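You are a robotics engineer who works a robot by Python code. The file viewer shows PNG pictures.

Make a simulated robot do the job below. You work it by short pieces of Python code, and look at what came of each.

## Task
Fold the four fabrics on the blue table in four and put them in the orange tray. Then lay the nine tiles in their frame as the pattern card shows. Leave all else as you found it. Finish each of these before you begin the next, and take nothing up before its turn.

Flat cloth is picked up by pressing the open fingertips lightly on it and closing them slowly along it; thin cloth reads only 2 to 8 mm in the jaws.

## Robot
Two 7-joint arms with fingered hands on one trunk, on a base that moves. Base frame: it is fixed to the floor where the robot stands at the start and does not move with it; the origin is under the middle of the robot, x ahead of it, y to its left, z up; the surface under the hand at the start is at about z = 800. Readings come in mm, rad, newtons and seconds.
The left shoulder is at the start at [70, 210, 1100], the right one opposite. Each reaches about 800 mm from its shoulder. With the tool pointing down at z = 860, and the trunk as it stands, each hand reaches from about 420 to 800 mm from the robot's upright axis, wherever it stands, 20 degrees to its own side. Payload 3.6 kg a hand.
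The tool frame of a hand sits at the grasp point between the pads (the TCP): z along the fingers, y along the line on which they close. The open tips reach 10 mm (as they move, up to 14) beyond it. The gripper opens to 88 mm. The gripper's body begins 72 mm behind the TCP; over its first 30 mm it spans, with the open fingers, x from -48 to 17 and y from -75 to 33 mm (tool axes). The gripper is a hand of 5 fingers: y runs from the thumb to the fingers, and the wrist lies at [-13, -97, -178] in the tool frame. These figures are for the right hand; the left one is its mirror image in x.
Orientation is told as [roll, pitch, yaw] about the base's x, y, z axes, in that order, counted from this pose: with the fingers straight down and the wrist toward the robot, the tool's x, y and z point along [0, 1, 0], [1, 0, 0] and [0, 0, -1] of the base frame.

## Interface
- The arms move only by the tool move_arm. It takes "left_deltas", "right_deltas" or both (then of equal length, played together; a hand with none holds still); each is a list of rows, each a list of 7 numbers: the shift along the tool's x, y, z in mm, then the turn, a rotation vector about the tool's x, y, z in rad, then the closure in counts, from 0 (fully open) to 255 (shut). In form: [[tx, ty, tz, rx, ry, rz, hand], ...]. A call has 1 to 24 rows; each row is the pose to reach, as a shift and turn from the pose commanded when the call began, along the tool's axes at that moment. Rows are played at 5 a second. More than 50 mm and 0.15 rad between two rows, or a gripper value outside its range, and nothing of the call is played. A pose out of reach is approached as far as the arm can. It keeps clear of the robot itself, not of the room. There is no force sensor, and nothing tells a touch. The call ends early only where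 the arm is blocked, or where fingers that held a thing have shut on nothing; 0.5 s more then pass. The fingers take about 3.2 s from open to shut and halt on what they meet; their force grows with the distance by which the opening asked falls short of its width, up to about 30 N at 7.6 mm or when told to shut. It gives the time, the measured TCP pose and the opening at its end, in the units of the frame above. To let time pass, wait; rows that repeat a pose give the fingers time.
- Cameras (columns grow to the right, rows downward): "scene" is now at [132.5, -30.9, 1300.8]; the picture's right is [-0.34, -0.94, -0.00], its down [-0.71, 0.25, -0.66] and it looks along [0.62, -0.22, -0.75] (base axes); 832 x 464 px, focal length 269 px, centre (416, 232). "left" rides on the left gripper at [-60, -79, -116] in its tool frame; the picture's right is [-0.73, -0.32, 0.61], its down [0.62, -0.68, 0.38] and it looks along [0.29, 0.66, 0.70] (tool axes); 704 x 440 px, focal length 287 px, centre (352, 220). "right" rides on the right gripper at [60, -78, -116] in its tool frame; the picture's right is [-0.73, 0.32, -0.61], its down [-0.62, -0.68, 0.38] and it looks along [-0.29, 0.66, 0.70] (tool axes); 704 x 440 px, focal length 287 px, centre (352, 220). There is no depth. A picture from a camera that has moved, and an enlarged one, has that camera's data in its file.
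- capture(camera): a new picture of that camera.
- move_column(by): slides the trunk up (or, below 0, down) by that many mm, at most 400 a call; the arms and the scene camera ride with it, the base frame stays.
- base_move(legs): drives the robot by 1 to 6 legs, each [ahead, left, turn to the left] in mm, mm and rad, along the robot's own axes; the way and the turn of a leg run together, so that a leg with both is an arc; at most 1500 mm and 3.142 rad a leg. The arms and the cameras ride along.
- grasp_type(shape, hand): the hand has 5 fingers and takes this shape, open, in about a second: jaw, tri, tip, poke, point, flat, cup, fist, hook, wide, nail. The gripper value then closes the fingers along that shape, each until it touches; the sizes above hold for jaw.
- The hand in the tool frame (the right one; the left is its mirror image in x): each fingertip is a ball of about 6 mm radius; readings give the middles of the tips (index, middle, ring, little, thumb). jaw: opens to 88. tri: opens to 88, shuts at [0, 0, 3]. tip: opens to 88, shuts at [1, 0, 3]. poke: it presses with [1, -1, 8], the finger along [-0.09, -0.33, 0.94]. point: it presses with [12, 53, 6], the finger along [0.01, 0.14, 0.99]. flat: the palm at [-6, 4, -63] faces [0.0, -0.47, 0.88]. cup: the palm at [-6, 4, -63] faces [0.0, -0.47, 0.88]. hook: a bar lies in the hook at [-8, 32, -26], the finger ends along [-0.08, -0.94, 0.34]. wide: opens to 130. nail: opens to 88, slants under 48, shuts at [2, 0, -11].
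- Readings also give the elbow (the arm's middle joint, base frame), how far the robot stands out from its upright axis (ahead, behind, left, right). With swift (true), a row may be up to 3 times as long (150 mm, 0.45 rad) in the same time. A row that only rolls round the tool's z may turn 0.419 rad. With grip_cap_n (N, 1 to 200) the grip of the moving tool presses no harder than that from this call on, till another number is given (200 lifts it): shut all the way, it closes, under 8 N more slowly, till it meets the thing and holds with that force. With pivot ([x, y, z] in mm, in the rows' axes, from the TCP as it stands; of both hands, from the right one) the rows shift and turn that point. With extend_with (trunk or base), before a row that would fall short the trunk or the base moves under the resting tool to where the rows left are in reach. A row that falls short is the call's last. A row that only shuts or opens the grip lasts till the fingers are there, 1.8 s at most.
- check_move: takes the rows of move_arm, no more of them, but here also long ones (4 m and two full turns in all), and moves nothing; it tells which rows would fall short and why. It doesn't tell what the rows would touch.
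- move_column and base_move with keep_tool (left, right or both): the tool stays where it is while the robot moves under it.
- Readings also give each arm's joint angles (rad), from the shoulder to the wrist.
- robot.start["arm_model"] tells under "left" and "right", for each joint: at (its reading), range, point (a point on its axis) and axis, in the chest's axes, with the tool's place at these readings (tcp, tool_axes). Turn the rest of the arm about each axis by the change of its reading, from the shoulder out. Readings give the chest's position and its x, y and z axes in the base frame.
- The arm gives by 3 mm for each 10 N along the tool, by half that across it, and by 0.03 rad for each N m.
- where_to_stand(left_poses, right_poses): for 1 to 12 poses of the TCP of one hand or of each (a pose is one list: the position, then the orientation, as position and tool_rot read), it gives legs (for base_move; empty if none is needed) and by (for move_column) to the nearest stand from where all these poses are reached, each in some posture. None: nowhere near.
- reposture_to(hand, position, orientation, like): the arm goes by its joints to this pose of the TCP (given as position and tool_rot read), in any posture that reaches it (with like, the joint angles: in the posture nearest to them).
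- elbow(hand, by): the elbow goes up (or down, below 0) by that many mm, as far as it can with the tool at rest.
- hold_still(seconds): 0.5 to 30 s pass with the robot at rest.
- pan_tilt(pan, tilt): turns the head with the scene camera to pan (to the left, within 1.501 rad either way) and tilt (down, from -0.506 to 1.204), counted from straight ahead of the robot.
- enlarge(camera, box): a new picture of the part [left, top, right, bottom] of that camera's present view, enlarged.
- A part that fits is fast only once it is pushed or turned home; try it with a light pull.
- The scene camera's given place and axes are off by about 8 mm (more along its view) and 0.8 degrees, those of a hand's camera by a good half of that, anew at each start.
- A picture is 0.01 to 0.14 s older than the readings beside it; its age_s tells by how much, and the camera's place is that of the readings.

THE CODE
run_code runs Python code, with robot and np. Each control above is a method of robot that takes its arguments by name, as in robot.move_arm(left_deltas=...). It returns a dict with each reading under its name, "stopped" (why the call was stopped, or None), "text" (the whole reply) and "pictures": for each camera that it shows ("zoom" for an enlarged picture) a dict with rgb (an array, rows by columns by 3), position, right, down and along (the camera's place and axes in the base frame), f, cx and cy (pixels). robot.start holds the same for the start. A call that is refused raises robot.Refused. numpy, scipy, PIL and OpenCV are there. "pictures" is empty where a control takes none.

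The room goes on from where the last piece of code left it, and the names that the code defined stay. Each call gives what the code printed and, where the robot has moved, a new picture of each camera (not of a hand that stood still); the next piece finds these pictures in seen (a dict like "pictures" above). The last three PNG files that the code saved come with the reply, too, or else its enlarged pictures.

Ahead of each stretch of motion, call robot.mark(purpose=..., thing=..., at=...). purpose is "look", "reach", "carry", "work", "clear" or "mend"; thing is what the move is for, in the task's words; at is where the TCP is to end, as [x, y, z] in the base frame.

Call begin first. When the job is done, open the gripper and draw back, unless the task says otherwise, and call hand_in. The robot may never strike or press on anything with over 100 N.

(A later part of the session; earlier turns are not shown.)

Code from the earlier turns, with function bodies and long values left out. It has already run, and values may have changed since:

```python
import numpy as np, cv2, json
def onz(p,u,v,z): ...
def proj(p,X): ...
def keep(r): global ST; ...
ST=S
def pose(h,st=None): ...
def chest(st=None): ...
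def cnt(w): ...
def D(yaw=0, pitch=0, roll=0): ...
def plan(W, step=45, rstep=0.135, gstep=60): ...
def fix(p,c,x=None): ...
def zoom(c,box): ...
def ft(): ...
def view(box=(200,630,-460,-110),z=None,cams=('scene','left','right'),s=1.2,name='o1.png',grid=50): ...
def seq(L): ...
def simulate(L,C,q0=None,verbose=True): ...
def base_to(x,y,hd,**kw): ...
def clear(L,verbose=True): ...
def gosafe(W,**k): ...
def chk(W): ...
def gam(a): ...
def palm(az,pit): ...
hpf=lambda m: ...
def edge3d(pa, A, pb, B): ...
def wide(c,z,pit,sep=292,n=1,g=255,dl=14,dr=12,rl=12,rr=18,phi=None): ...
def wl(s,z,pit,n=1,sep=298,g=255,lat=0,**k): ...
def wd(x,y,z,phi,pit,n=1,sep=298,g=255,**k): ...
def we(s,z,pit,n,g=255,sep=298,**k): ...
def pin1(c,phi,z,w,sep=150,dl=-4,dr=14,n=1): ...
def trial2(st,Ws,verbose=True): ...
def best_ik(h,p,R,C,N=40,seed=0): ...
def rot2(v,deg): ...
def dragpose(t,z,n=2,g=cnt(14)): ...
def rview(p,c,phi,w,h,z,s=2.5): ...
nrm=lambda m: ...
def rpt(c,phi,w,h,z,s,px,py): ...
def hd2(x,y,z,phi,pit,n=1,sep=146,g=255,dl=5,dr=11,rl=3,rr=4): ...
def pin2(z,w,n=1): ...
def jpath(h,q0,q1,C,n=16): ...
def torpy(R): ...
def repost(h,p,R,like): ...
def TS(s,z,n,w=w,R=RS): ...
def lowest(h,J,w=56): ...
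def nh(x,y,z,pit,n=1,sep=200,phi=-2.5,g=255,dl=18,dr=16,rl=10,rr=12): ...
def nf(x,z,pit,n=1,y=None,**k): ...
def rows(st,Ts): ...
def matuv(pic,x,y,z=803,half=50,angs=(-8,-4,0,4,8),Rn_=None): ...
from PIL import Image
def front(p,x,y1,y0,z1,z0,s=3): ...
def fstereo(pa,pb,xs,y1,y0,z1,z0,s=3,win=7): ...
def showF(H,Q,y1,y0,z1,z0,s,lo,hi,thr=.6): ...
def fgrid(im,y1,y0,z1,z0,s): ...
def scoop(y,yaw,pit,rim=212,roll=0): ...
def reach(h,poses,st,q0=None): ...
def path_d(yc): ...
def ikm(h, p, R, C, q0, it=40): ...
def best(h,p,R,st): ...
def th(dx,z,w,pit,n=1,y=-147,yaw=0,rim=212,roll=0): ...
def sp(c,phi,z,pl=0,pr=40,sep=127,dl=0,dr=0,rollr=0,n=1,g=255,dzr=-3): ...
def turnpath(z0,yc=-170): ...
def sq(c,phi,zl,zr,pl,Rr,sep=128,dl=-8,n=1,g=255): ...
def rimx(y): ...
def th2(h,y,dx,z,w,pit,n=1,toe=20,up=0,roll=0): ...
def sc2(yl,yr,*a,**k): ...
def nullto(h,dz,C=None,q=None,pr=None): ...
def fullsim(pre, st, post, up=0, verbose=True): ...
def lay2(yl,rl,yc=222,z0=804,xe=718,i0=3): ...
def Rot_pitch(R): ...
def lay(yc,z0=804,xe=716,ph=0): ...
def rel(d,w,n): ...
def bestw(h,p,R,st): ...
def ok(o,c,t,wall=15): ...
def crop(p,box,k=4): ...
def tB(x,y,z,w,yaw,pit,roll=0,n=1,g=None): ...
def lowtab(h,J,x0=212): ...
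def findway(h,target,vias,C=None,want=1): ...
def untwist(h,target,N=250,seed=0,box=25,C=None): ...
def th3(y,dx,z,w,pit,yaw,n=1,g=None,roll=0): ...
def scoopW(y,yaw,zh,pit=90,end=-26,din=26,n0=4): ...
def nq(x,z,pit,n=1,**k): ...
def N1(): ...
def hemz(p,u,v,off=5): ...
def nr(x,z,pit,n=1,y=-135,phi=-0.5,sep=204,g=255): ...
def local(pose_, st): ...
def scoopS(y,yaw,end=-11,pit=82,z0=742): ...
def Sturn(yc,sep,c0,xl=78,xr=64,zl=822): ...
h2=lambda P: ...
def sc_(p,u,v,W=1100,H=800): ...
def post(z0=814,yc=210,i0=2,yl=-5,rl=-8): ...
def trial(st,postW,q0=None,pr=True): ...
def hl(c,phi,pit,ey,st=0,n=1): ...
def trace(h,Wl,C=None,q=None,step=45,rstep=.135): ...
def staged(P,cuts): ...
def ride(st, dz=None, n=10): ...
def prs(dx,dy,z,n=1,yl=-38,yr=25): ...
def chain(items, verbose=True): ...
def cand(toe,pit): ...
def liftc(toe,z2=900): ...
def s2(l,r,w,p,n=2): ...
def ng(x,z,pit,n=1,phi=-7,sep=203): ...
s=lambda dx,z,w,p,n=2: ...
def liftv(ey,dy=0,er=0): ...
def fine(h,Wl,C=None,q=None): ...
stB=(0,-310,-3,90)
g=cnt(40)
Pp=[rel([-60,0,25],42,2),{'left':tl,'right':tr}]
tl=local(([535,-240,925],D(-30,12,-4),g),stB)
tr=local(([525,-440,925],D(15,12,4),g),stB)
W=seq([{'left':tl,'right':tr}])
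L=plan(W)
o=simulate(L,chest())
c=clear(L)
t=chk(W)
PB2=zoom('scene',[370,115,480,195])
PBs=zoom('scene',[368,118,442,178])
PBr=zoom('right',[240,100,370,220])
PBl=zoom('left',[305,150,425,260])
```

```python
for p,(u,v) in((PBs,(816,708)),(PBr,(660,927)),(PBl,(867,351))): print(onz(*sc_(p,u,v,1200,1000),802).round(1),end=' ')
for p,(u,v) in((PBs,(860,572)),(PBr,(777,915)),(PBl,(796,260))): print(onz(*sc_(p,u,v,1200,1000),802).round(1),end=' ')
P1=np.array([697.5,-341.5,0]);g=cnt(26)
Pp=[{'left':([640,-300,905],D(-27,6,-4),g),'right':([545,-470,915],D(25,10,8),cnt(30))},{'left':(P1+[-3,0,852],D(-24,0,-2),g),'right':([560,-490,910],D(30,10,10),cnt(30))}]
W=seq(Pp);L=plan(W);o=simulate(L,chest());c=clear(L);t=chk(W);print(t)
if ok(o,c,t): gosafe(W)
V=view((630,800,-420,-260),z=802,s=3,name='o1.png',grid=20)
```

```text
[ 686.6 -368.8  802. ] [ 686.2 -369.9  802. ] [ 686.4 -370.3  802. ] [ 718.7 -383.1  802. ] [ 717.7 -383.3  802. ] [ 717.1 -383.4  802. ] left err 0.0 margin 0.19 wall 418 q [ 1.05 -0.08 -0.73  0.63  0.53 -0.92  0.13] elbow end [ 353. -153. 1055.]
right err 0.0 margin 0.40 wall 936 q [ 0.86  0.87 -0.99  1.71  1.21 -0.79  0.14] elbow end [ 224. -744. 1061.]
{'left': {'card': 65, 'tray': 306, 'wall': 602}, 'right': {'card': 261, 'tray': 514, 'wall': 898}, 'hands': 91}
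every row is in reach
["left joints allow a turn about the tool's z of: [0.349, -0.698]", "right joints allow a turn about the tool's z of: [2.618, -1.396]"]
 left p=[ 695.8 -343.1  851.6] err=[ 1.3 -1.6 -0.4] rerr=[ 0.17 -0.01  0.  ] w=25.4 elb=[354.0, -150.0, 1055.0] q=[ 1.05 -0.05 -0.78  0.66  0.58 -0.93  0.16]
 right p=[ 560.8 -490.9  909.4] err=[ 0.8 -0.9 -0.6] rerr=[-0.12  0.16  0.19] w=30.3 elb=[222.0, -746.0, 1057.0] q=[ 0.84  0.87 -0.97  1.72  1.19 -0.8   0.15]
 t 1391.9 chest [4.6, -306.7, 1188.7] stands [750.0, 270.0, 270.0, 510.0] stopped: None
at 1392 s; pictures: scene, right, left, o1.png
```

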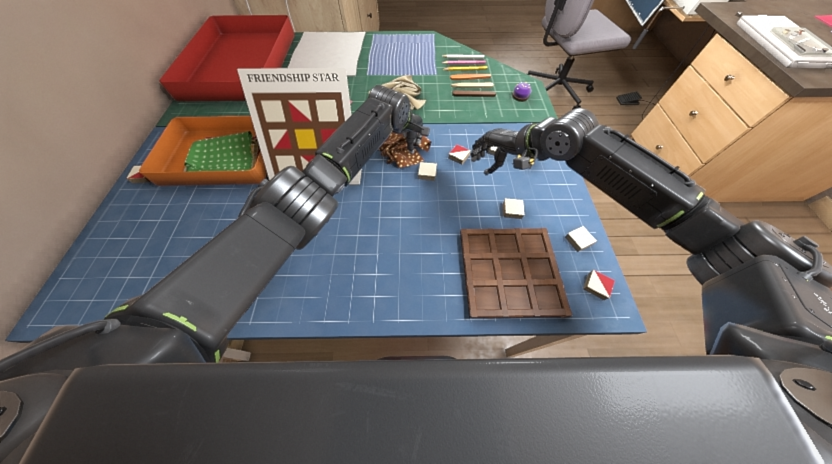

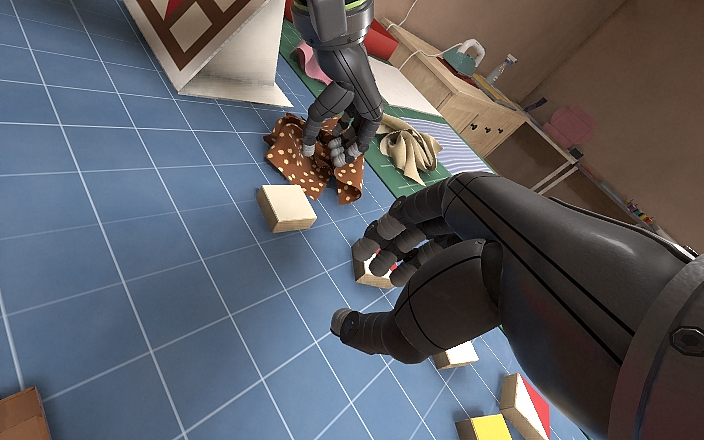

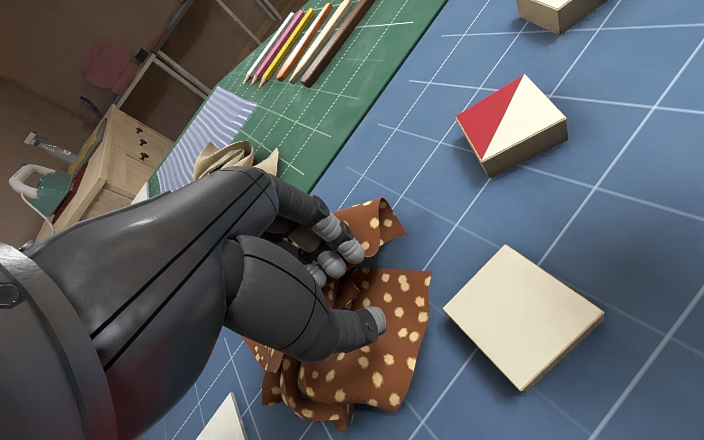

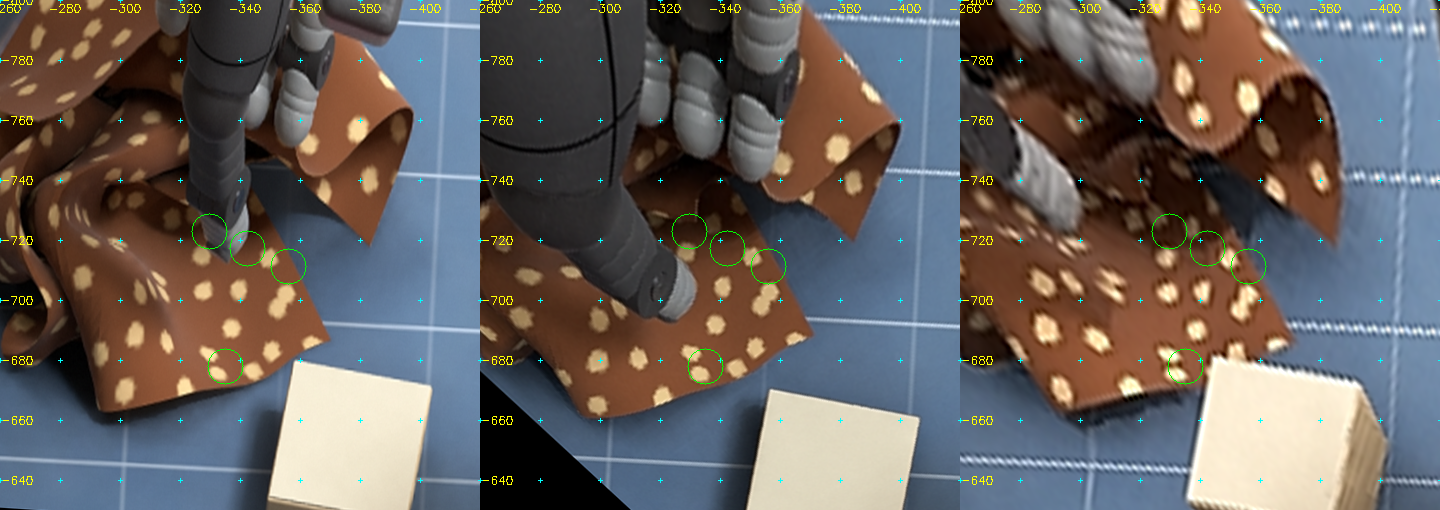

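```python
P1=np.array([695.5,-341.,0]);R1=D(-24,0,-2);g=cnt(23)
Wl=[(P1+[0,0,820],R1,g,2),(P1+[0,0,808.3],R1,g,3),(P1+[0,0,808.6],R1,255,9),(P1+[0,0,809],R1,255,2),(P1+[-6,8,835],R1,255,4)]
W={'left':Wl};print(chk(W))
robot.mark(purpose='reach',thing='brown fabric, near corner',at=[695.5,-341,808.5])
gosafe(W);ft()
a=zoom('left',[280,200,440,360])['rgb'];b=zoom('right',[250,100,390,240])['rgb'];Image.fromarray(gam(np.hstack([a,b]))).save('a.png')
```

```text
every row is in reach
["left joints allow a turn about the tool's z of: [0.175, -0.698]"]
 left p=[ 691.  -334.6  833.9] err=[ 1.5 -1.6 -1.1] rerr=[ 0.23  0.11 -0.  ] w=0.0 elb=[367.0, -122.0, 1077.0] q=[ 1.18  0.07 -1.34  0.69  0.98 -0.76  0.35]
 t 1398.3 chest [4.9, -307.3, 1189.3] stands [730.0, 270.0, 270.0, 510.0] stopped: None
left [[-6.6, 3.6, 4.2], [8.3, 1.7, 2.7], [23.1, 1.4, 0.3], [35.1, 2.7, -10.5], [1.1, -1.3, 1.8]] z [829.9 830.9 832.8 843.2 832.1]
right [[4.5, 21.1, 2.6], [-9.3, 21.7, 4.1], [-23.5, 20.5, -0.2], [-36.2, 23.3, -10.0], [0.4, -21.3, 1.8]] z [911.4 907.6 909.  916.8 904. ]
at 1398 s; pictures: scene, left, a.png
```

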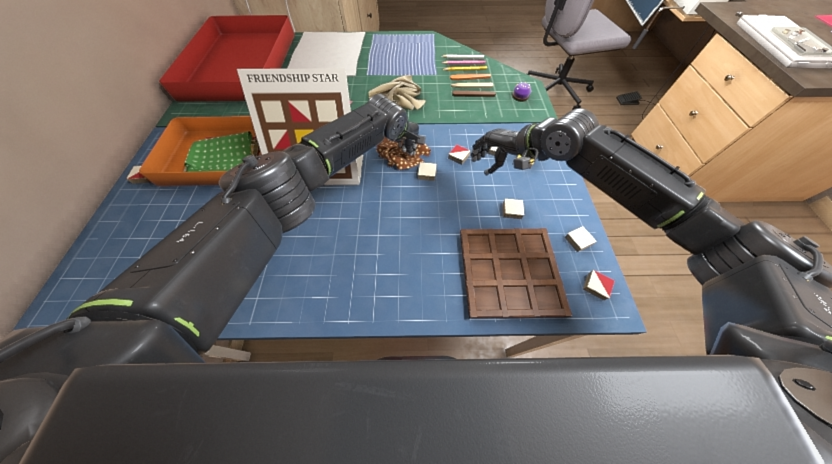

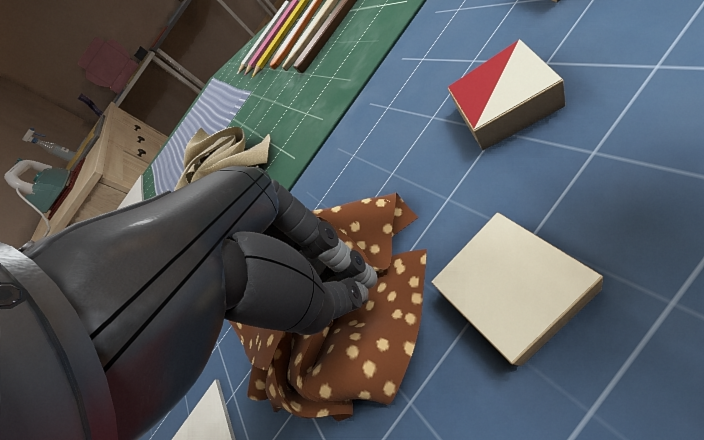

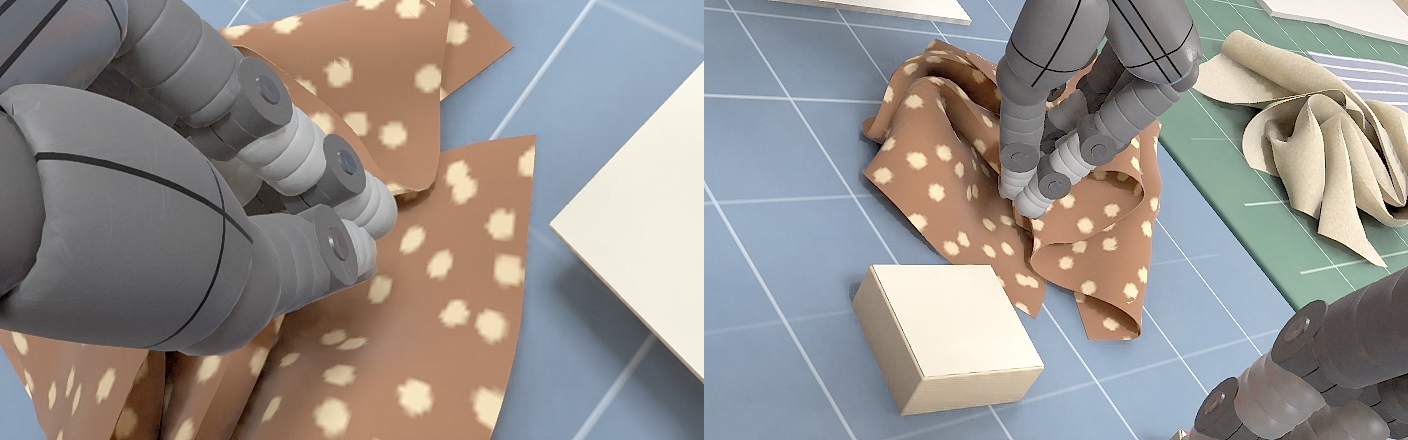

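```python
a=zoom('right',[285,135,375,215])['rgb'];b=zoom('scene',[375,125,440,175])['rgb']
Image.fromarray(gam(a)).resize((1125,1000),Image.LANCZOS).save('a.png');Image.fromarray(gam(b)).resize((1300,1000),Image.LANCZOS).save('b.png')
V=view((630,800,-420,-260),z=802,s=3,name='o1.png',grid=20)
```

```text
at 1400 s; pictures: a.png, b.png, o1.png
```

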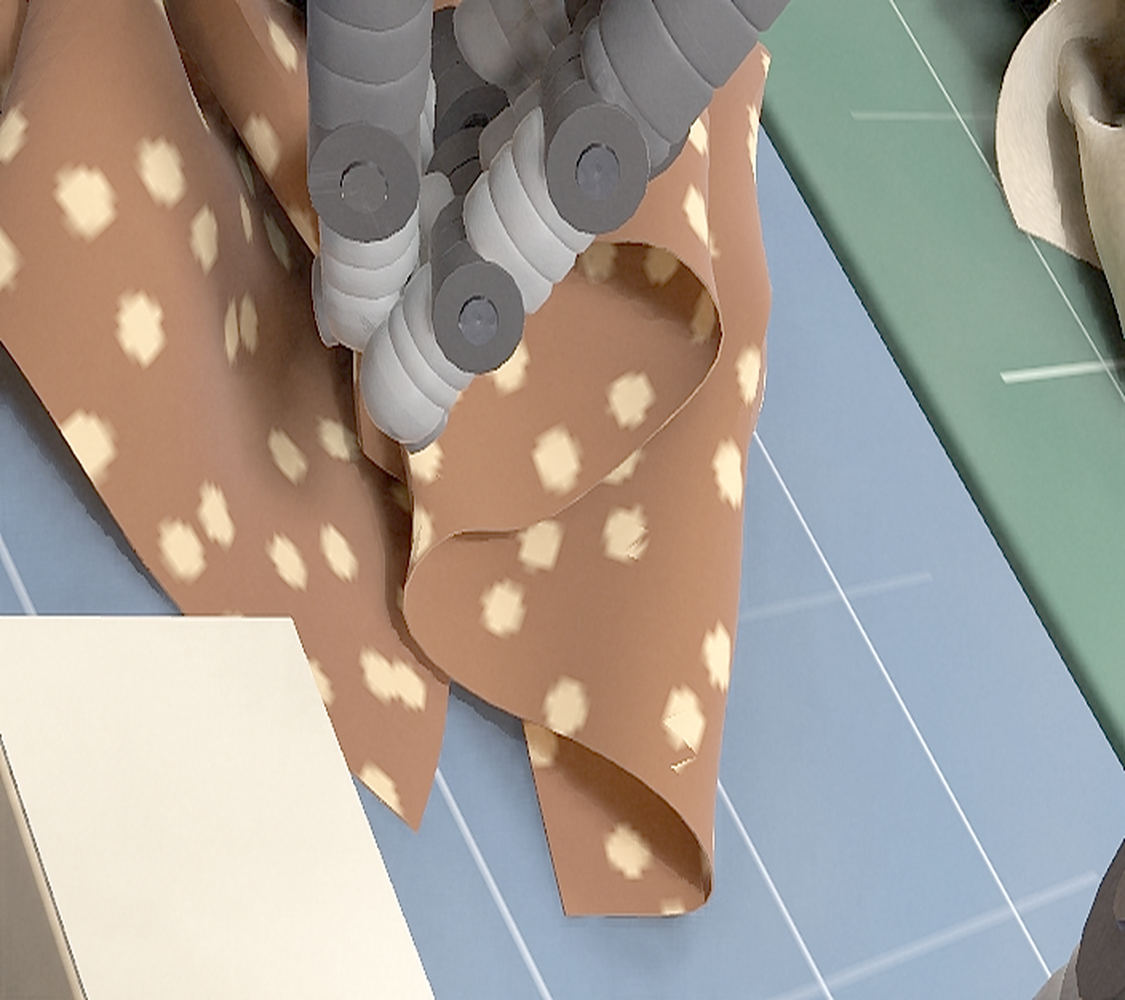

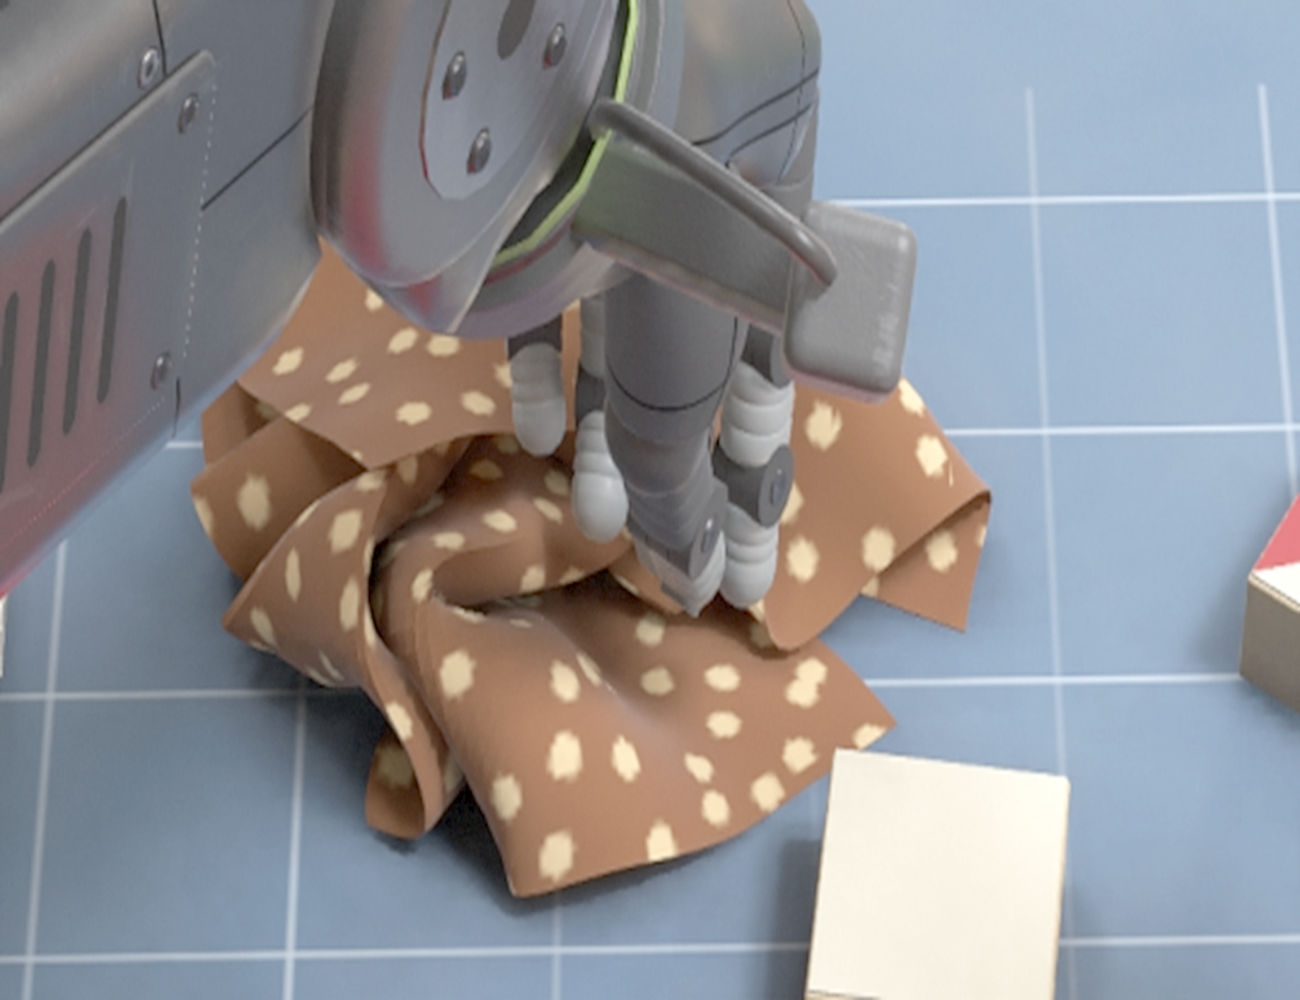

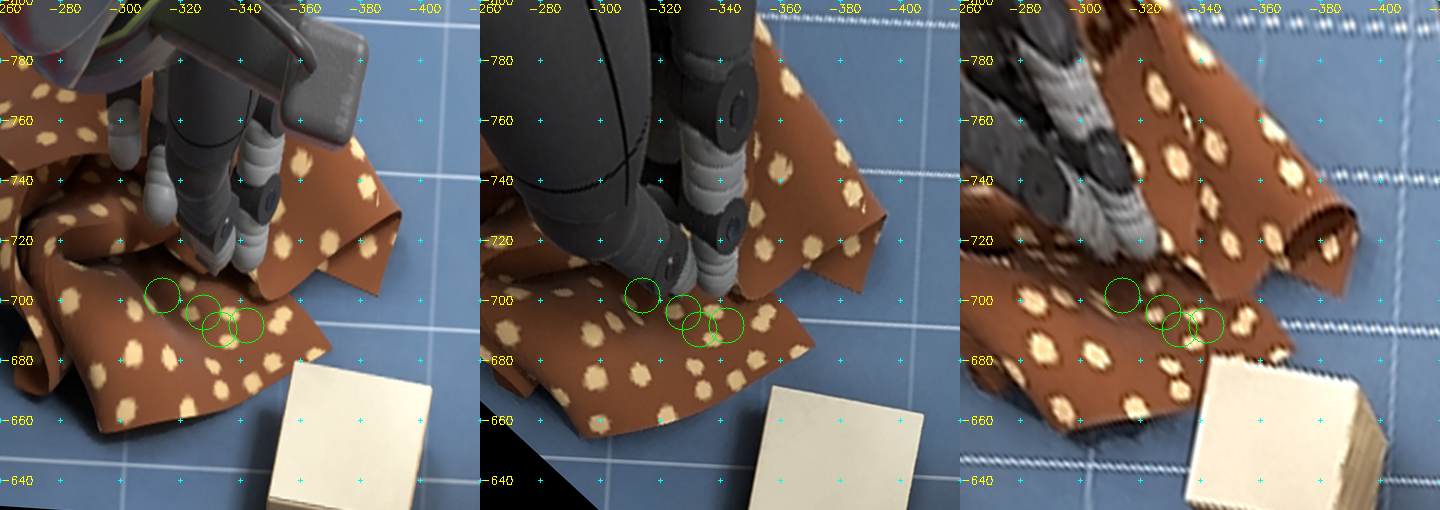

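```python
z=809.3
Wl=[([686,-350,822],D(-24,-3,-2),255,2),([686,-350,z],D(-24,-3,-2),255,3),([680,-326,z],D(-34,-3,-2),255,3),([650,-300,z],D(-52,-3,-2),255,3),([605,-275,z],D(-66,-2,-2),255,3)]
W={'left':Wl};L=plan(W);o=simulate(L,chest());c=clear(L);t=chk(W);print(t)
robot.mark(purpose='work',thing='brown fabric: draw a corner out',at=[605,-275,809])
if ok(o,c,t): gosafe(W);ft()
PBs=zoom('scene',[350,118,460,200]);Image.fromarray(gam(PBs['rgb'])).resize((1320,984),Image.LANCZOS).save('a.png')
b=zoom('right',[150,60,400,240])['rgb'];Image.fromarray(gam(b)).resize((1250,900),Image.LANCZOS).save('b.png')
```

```text
left err 0.0 margin 0.26 wall 451 q [ 1.02  0.37 -1.19  1.05  1.42 -0.93 -0.62] elbow end [ 344.  -27. 1042.]
{'left': {'card': 32, 'tray': 243, 'wall': 612}}
every row is in reach
["left joints allow a turn about the tool's z of: [0.524, -2.269]"]
 left p=[ 607.2 -277.5  811.7] err=[ 2.2 -2.5  2.4] rerr=[-0.4   0.22  0.02] w=0.0 elb=[343.0, -27.0, 1043.0] q=[ 1.02  0.37 -1.19  1.06  1.42 -0.93 -0.62]
 t 1403.1 chest [4.1, -306.7, 1189.1] stands [660.0, 270.0, 370.0, 510.0] stopped: None
left [[-5.6, 0.1, 2.7], [7.4, 4.3, 3.7], [22.3, -2.2, 0.9], [34.7, -0.5, -9.6], [0.5, 2.8, 1.4]] z [809.2 807.7 810.2 820.2 810.2]
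right [[4.5, 21.1, 2.6], [-9.3, 21.7, 4.1], [-23.5, 20.5, -0.2], [-36.2, 23.3, -10.0], [0.4, -21.3, 1.8]] z [911.5 907.7 909.1 916.9 904.1]
at 1404 s; pictures: scene, left, a.png, b.png
```

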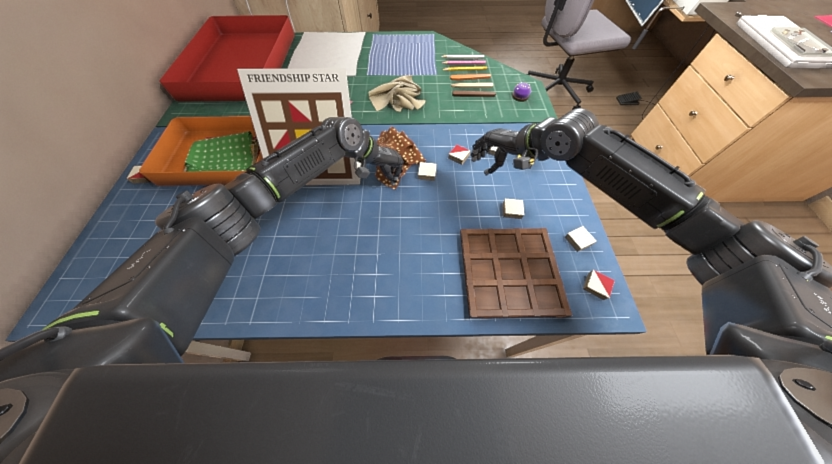

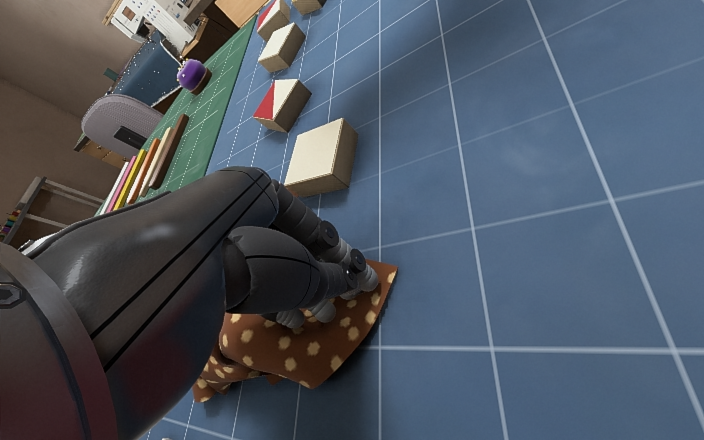

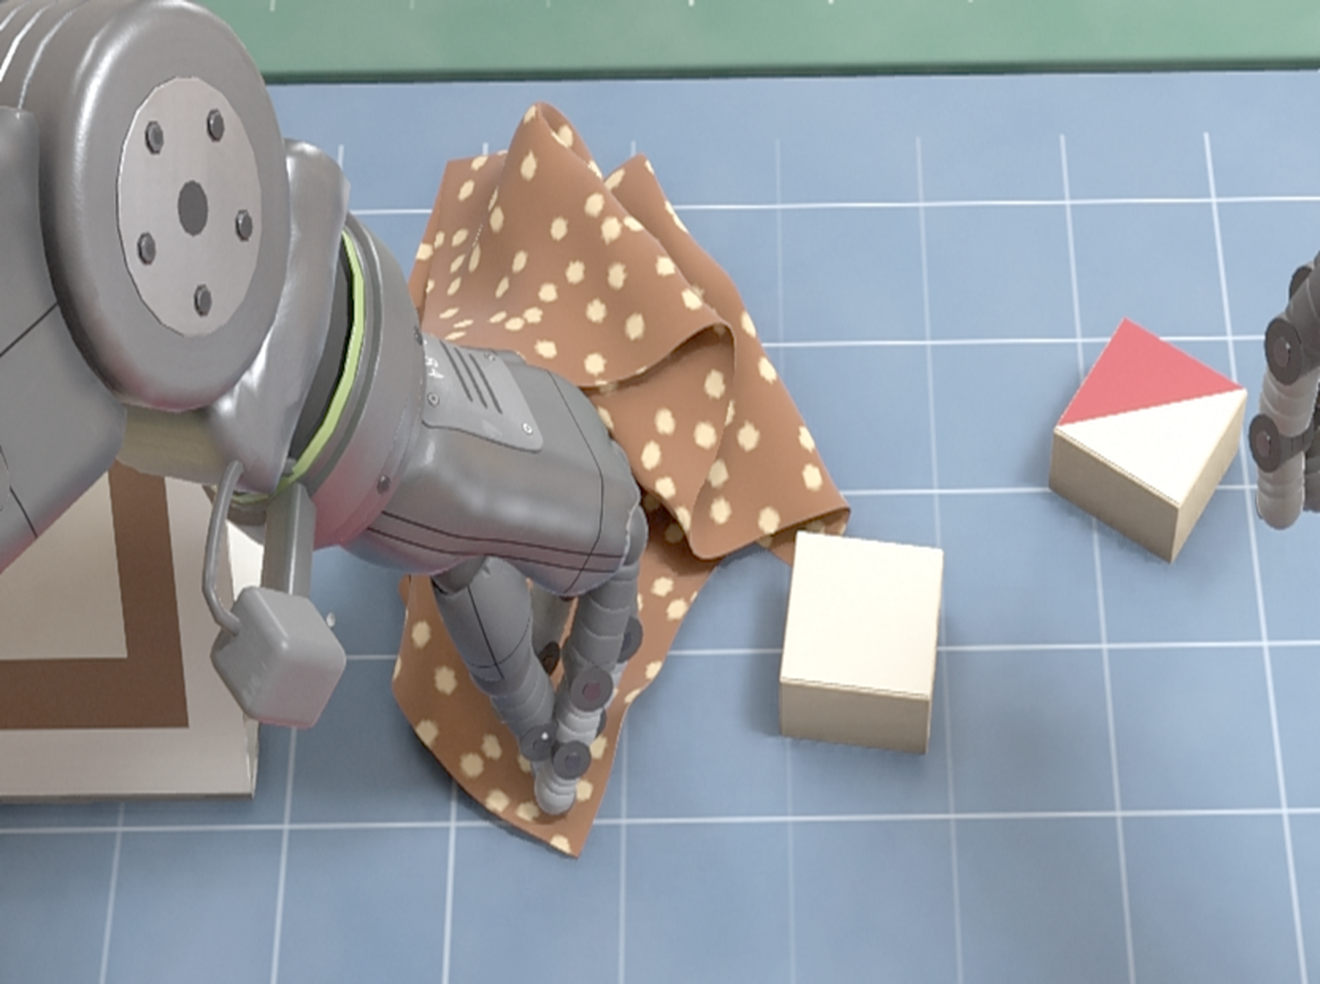

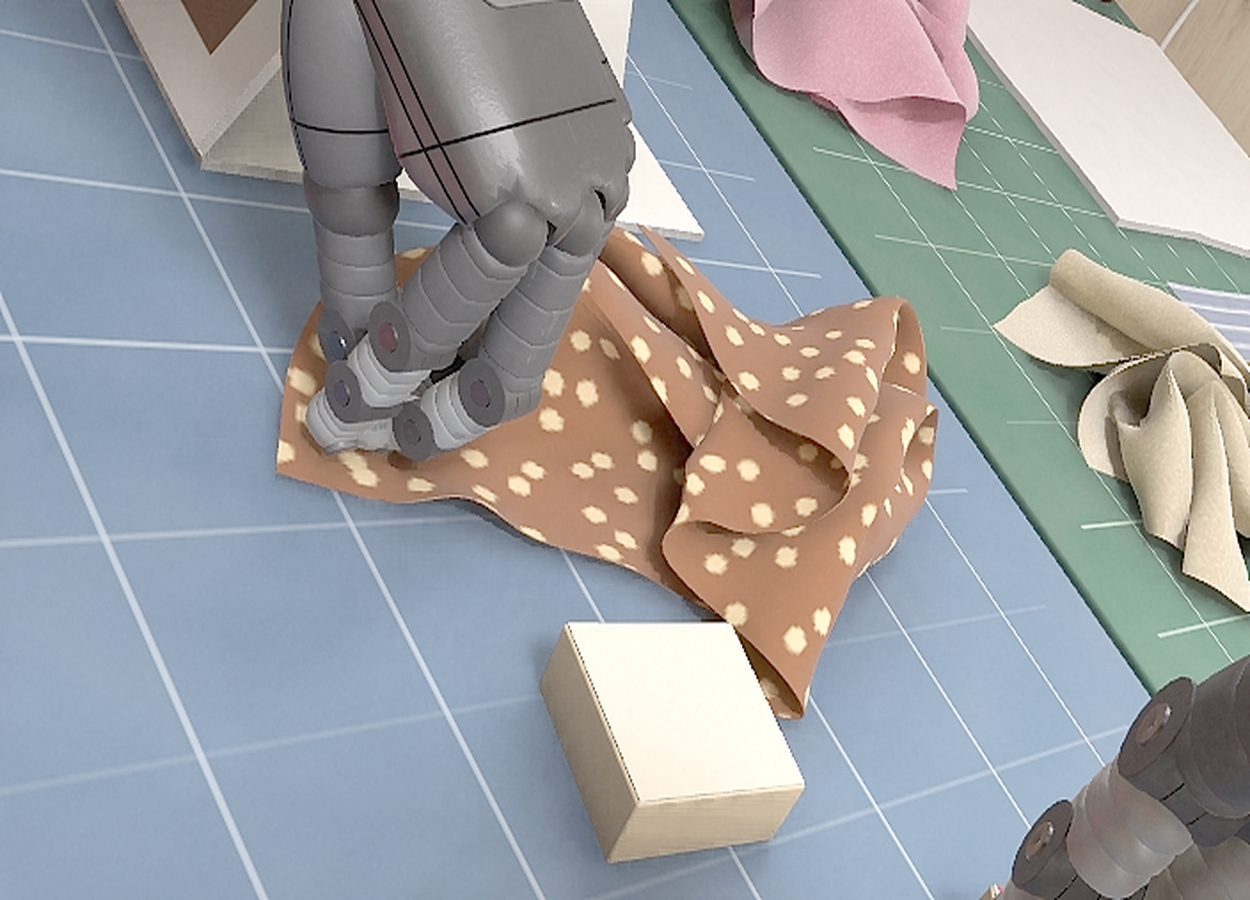

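```python
import inspect
r=robot.capture(camera='scene')
print(r['text'][:1500])
```

```text
taken
at 1406 s; pictures: none, as the robot has not moved
```

```python
v=view((380,860,-520,-60),z=803,s=1.1)
p=fix(robot.capture(camera='scene')['pictures']['scene'],'scene')
Image.fromarray(p['rgb']).resize((1664,928),Image.LANCZOS).save('s.png')
print(pose('left'),pose('right'),ST['robot x, y, heading'],ST['chest position'])
```

```text
(array([ 607.2, -277.5,  811.7]), array([[ 0.91,  0.41, -0.04],
       [ 0.41, -0.91,  0.01],
       [-0.03, -0.03, -1.  ]])) (array([ 560.7, -491.6,  909.5]), array([[-0.52,  0.85,  0.06],
       [ 0.84,  0.49,  0.24],
       [ 0.18,  0.18, -0.97]])) [1.9, -305.6, -0.057] [4.1, -306.7, 1189.1]
at 1408 s; pictures: o1.png, s.png
```

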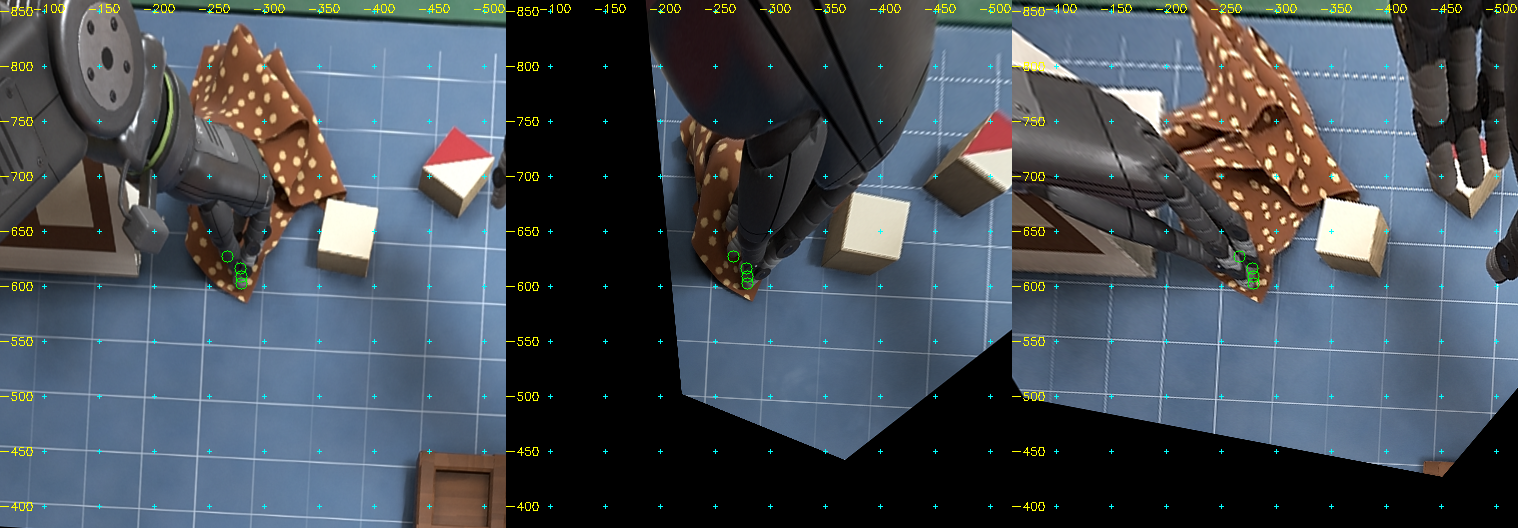

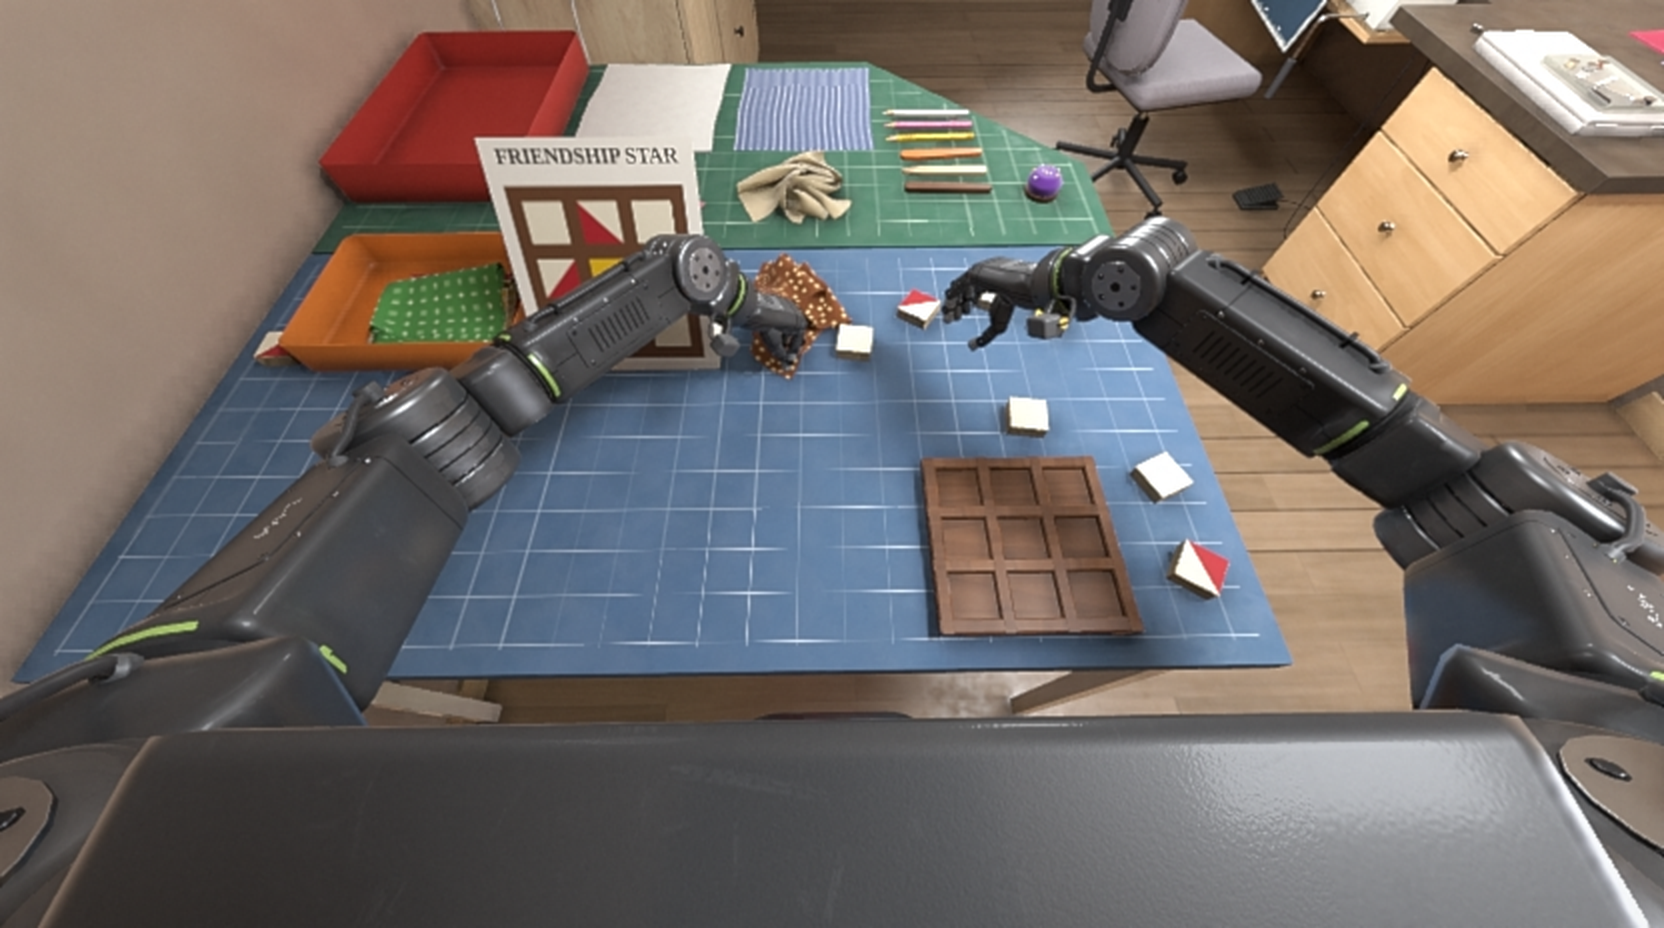

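```python
W={'left':[([575,-255,809.3],D(-66,-2,-2),255),([520,-232,809.3],D(-62,-2,-2),255)]}
L=plan(W,step=20)
o=simulate(L,chest());c=clear(L);t=chk(W) if False else None
print(o)
```

```text
left err 0.0 margin 0.48 wall 361 q [ 0.88  0.69 -1.23  1.6   1.23 -0.87 -0.25] elbow end [ 294.   65. 1035.]
{'left': {'card': 48, 'tray': 232, 'wall': 573}}
{'left': {'q': array([ 0.88,  0.69, -1.23,  1.6 ,  1.23, -0.87, -0.25]), 'err': np.float64(0.012293551824568556), 'margin': np.float64(0.4848667384424651), 'wall': np.float64(360.7939865416208), 'elb': array([[ 335.61,   -6.64, 1038.43],
       [ 326.84,   12.23, 1036.64],
       [ 316.18,   31.7 , 1035.3 ],
       [ 305.16,   49.3 , 1034.86],
       [ 293.78,   65.39, 1035.09]])}}
at 1408 s; pictures: none, as the robot has not moved
```

```python
robot.mark(purpose='work',thing='brown fabric',at=[520,-232,810])
gosafe(W,step=16)
v=view((380,860,-520,-60),z=803,s=1.1)
```

```text
["left joints allow a turn about the tool's z of: [1.222, -1.222]"]
 left p=[ 522.5 -234.2  811.7] err=[ 2.5 -2.2  2.4] rerr=[-0.11  0.22 -0.  ] w=0.0 elb=[292.0, 63.0, 1034.0] q=[ 0.87  0.68 -1.2   1.6   1.22 -0.89 -0.25]
 t 1410.1 chest [3.7, -306.4, 1189.1] stands [620.0, 270.0, 460.0, 510.0] stopped: None
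at 1410 s; pictures: scene, left, o1.png
```

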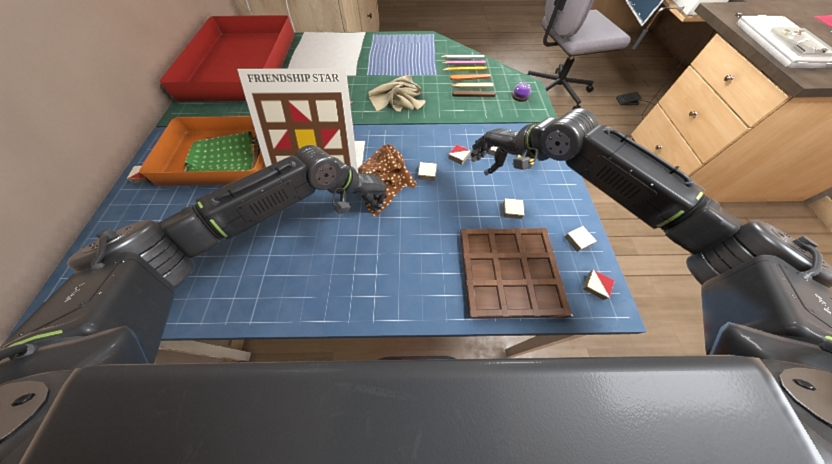

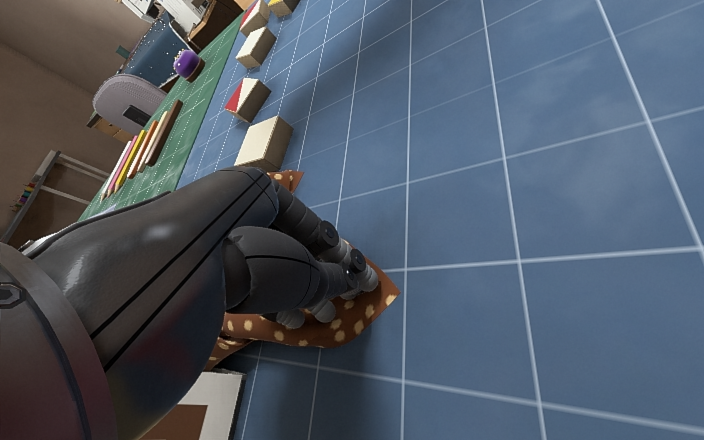

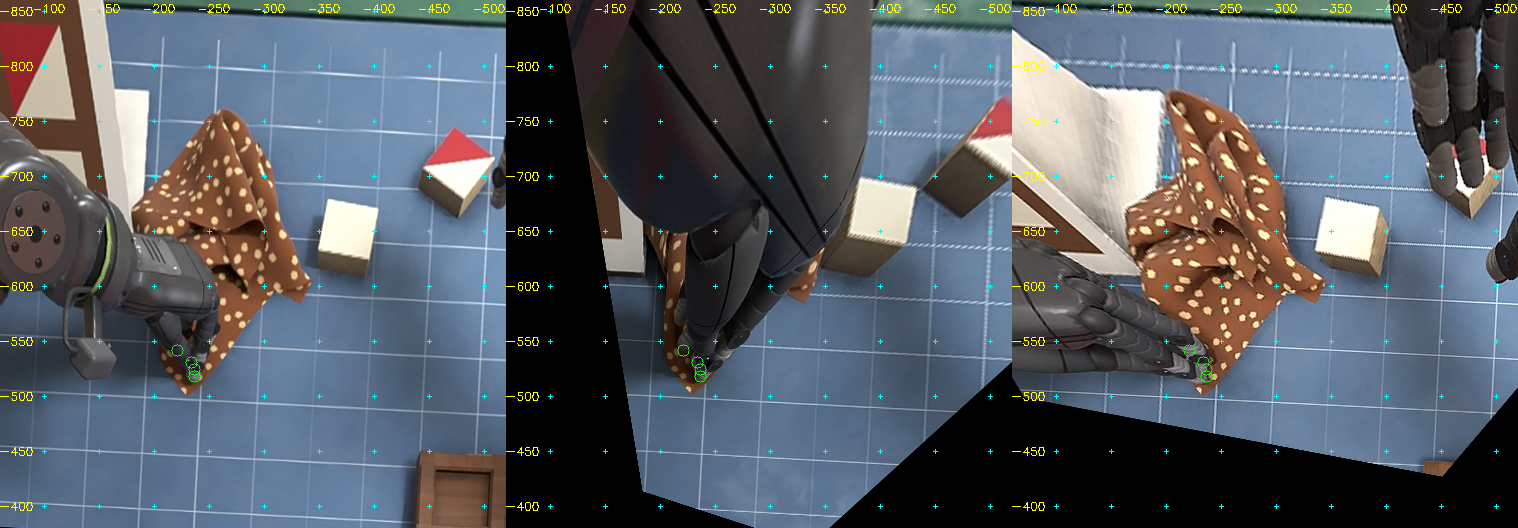

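```python
W={'left':[([470,-236,809.3],D(-58,-2,-2),255),([385,-228,809.3],D(-52,-2,-2),255)]}
L=plan(W,step=20)
o=simulate(L,chest());c=clear(L);t=chk(W);print(t)
if ok(o,c,t):
    robot.mark(purpose='work',thing='brown fabric',at=[385,-228,810])
    gosafe(W,step=20)
v=view((300,700,-420,-80),z=805,s=1.5)
```

```text
left err 0.0 margin 0.35 wall 309 q [ 0.61  0.9  -1.21  2.17  0.69 -0.94  0.39] elbow end [ 223.  119. 1022.]
{'left': {'card': 76, 'tray': 248, 'wall': 576}}
every row is in reach
["left joints allow a turn about the tool's z of: [3.665, -0.698]"]
 left p=[ 387.5 -229.5  811.4] err=[ 2.5 -1.5  2.1] rerr=[-0.39  0.29  0.21] w=0.0 elb=[222.0, 119.0, 1024.0] q=[ 0.62  0.91 -1.21  2.17  0.69 -0.93  0.38]
 t 1414.4 chest [3.4, -306.4, 1189.0] stands [620.0, 270.0, 500.0, 510.0] stopped: None
at 1415 s; pictures: scene, left, o1.png
```

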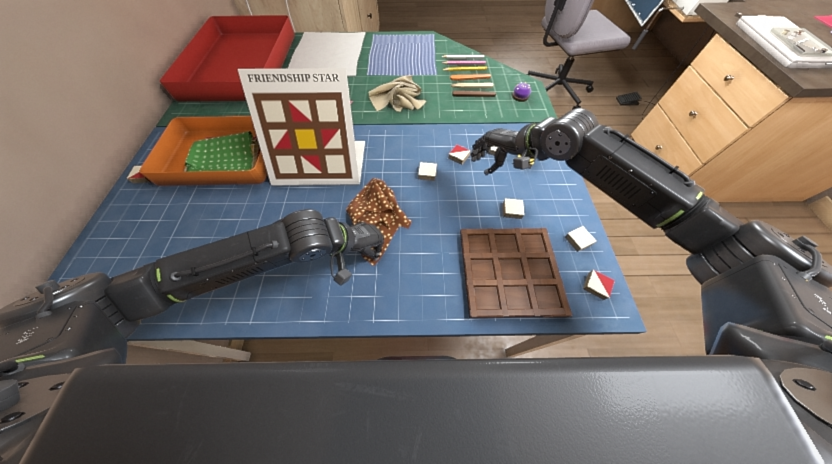

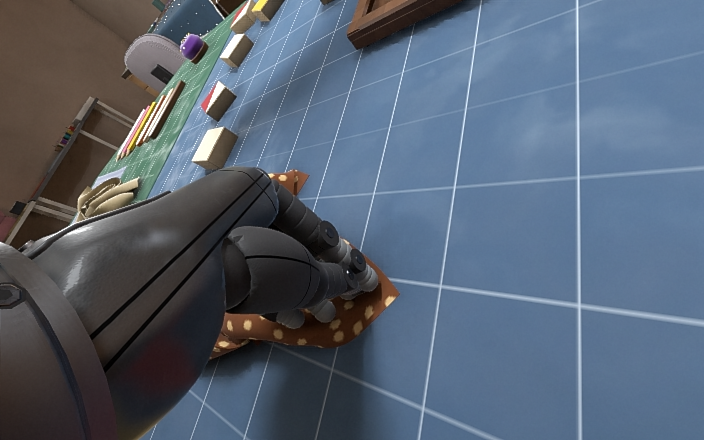

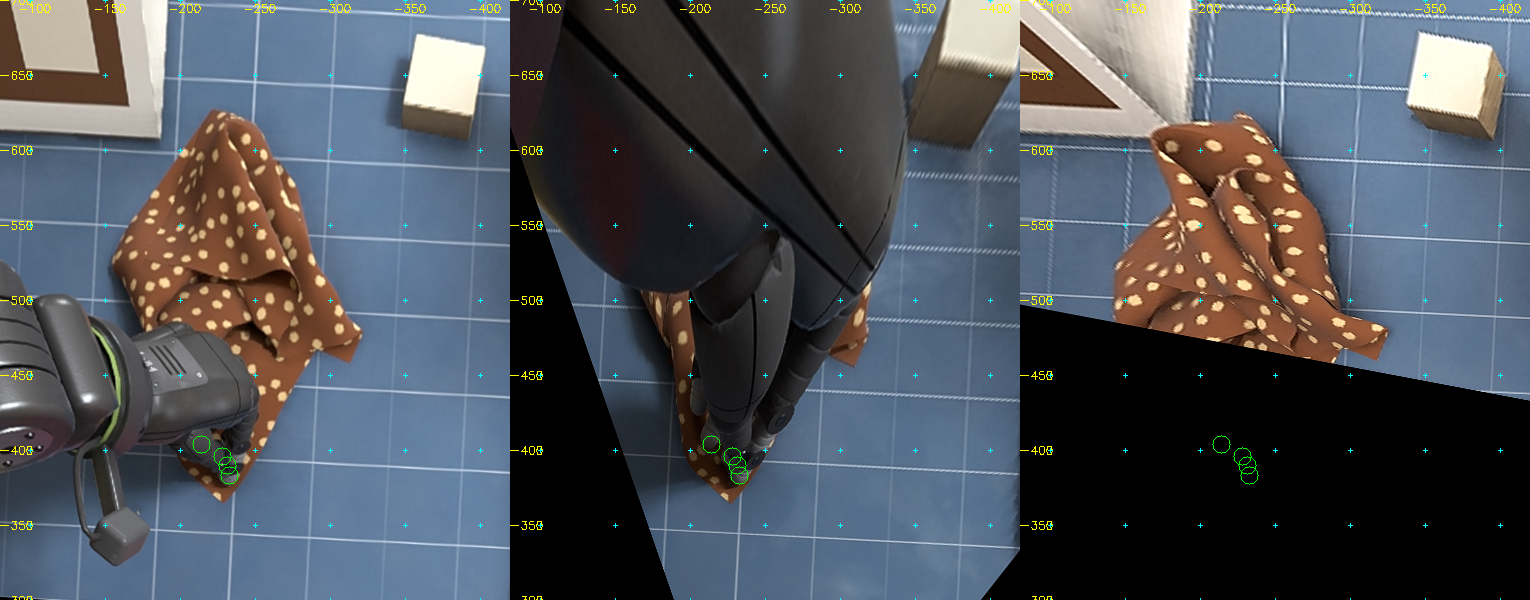

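```python
p=zoom('scene',[335,170,435,270]);Image.fromarray(p['rgb']).save('z1.png');print(p['rgb'].shape)
pr=fix(robot.capture(camera='right')['pictures']['right'],'right')
uv=proj(pr,[[470,-310,802],[620,-230,802],[520,-160,802]]);print(uv)
Image.fromarray(pr['rgb']).save('r.png')
pl=fix(robot.capture(camera='left')['pictures']['left'],'left')
print(proj(pl,[[470,-310,802]]))
p2=zoom('left',[250,140,350,220]);Image.fromarray(p2['rgb']).save('z2.png')
```

```text
(464, 832, 3)
[[ 38.44 190.18]
 [204.43 118.36]
 [ 63.22  63.75]]
[[298.91 179.27]]
at 1417 s; pictures: z1.png, r.png, z2.png
```

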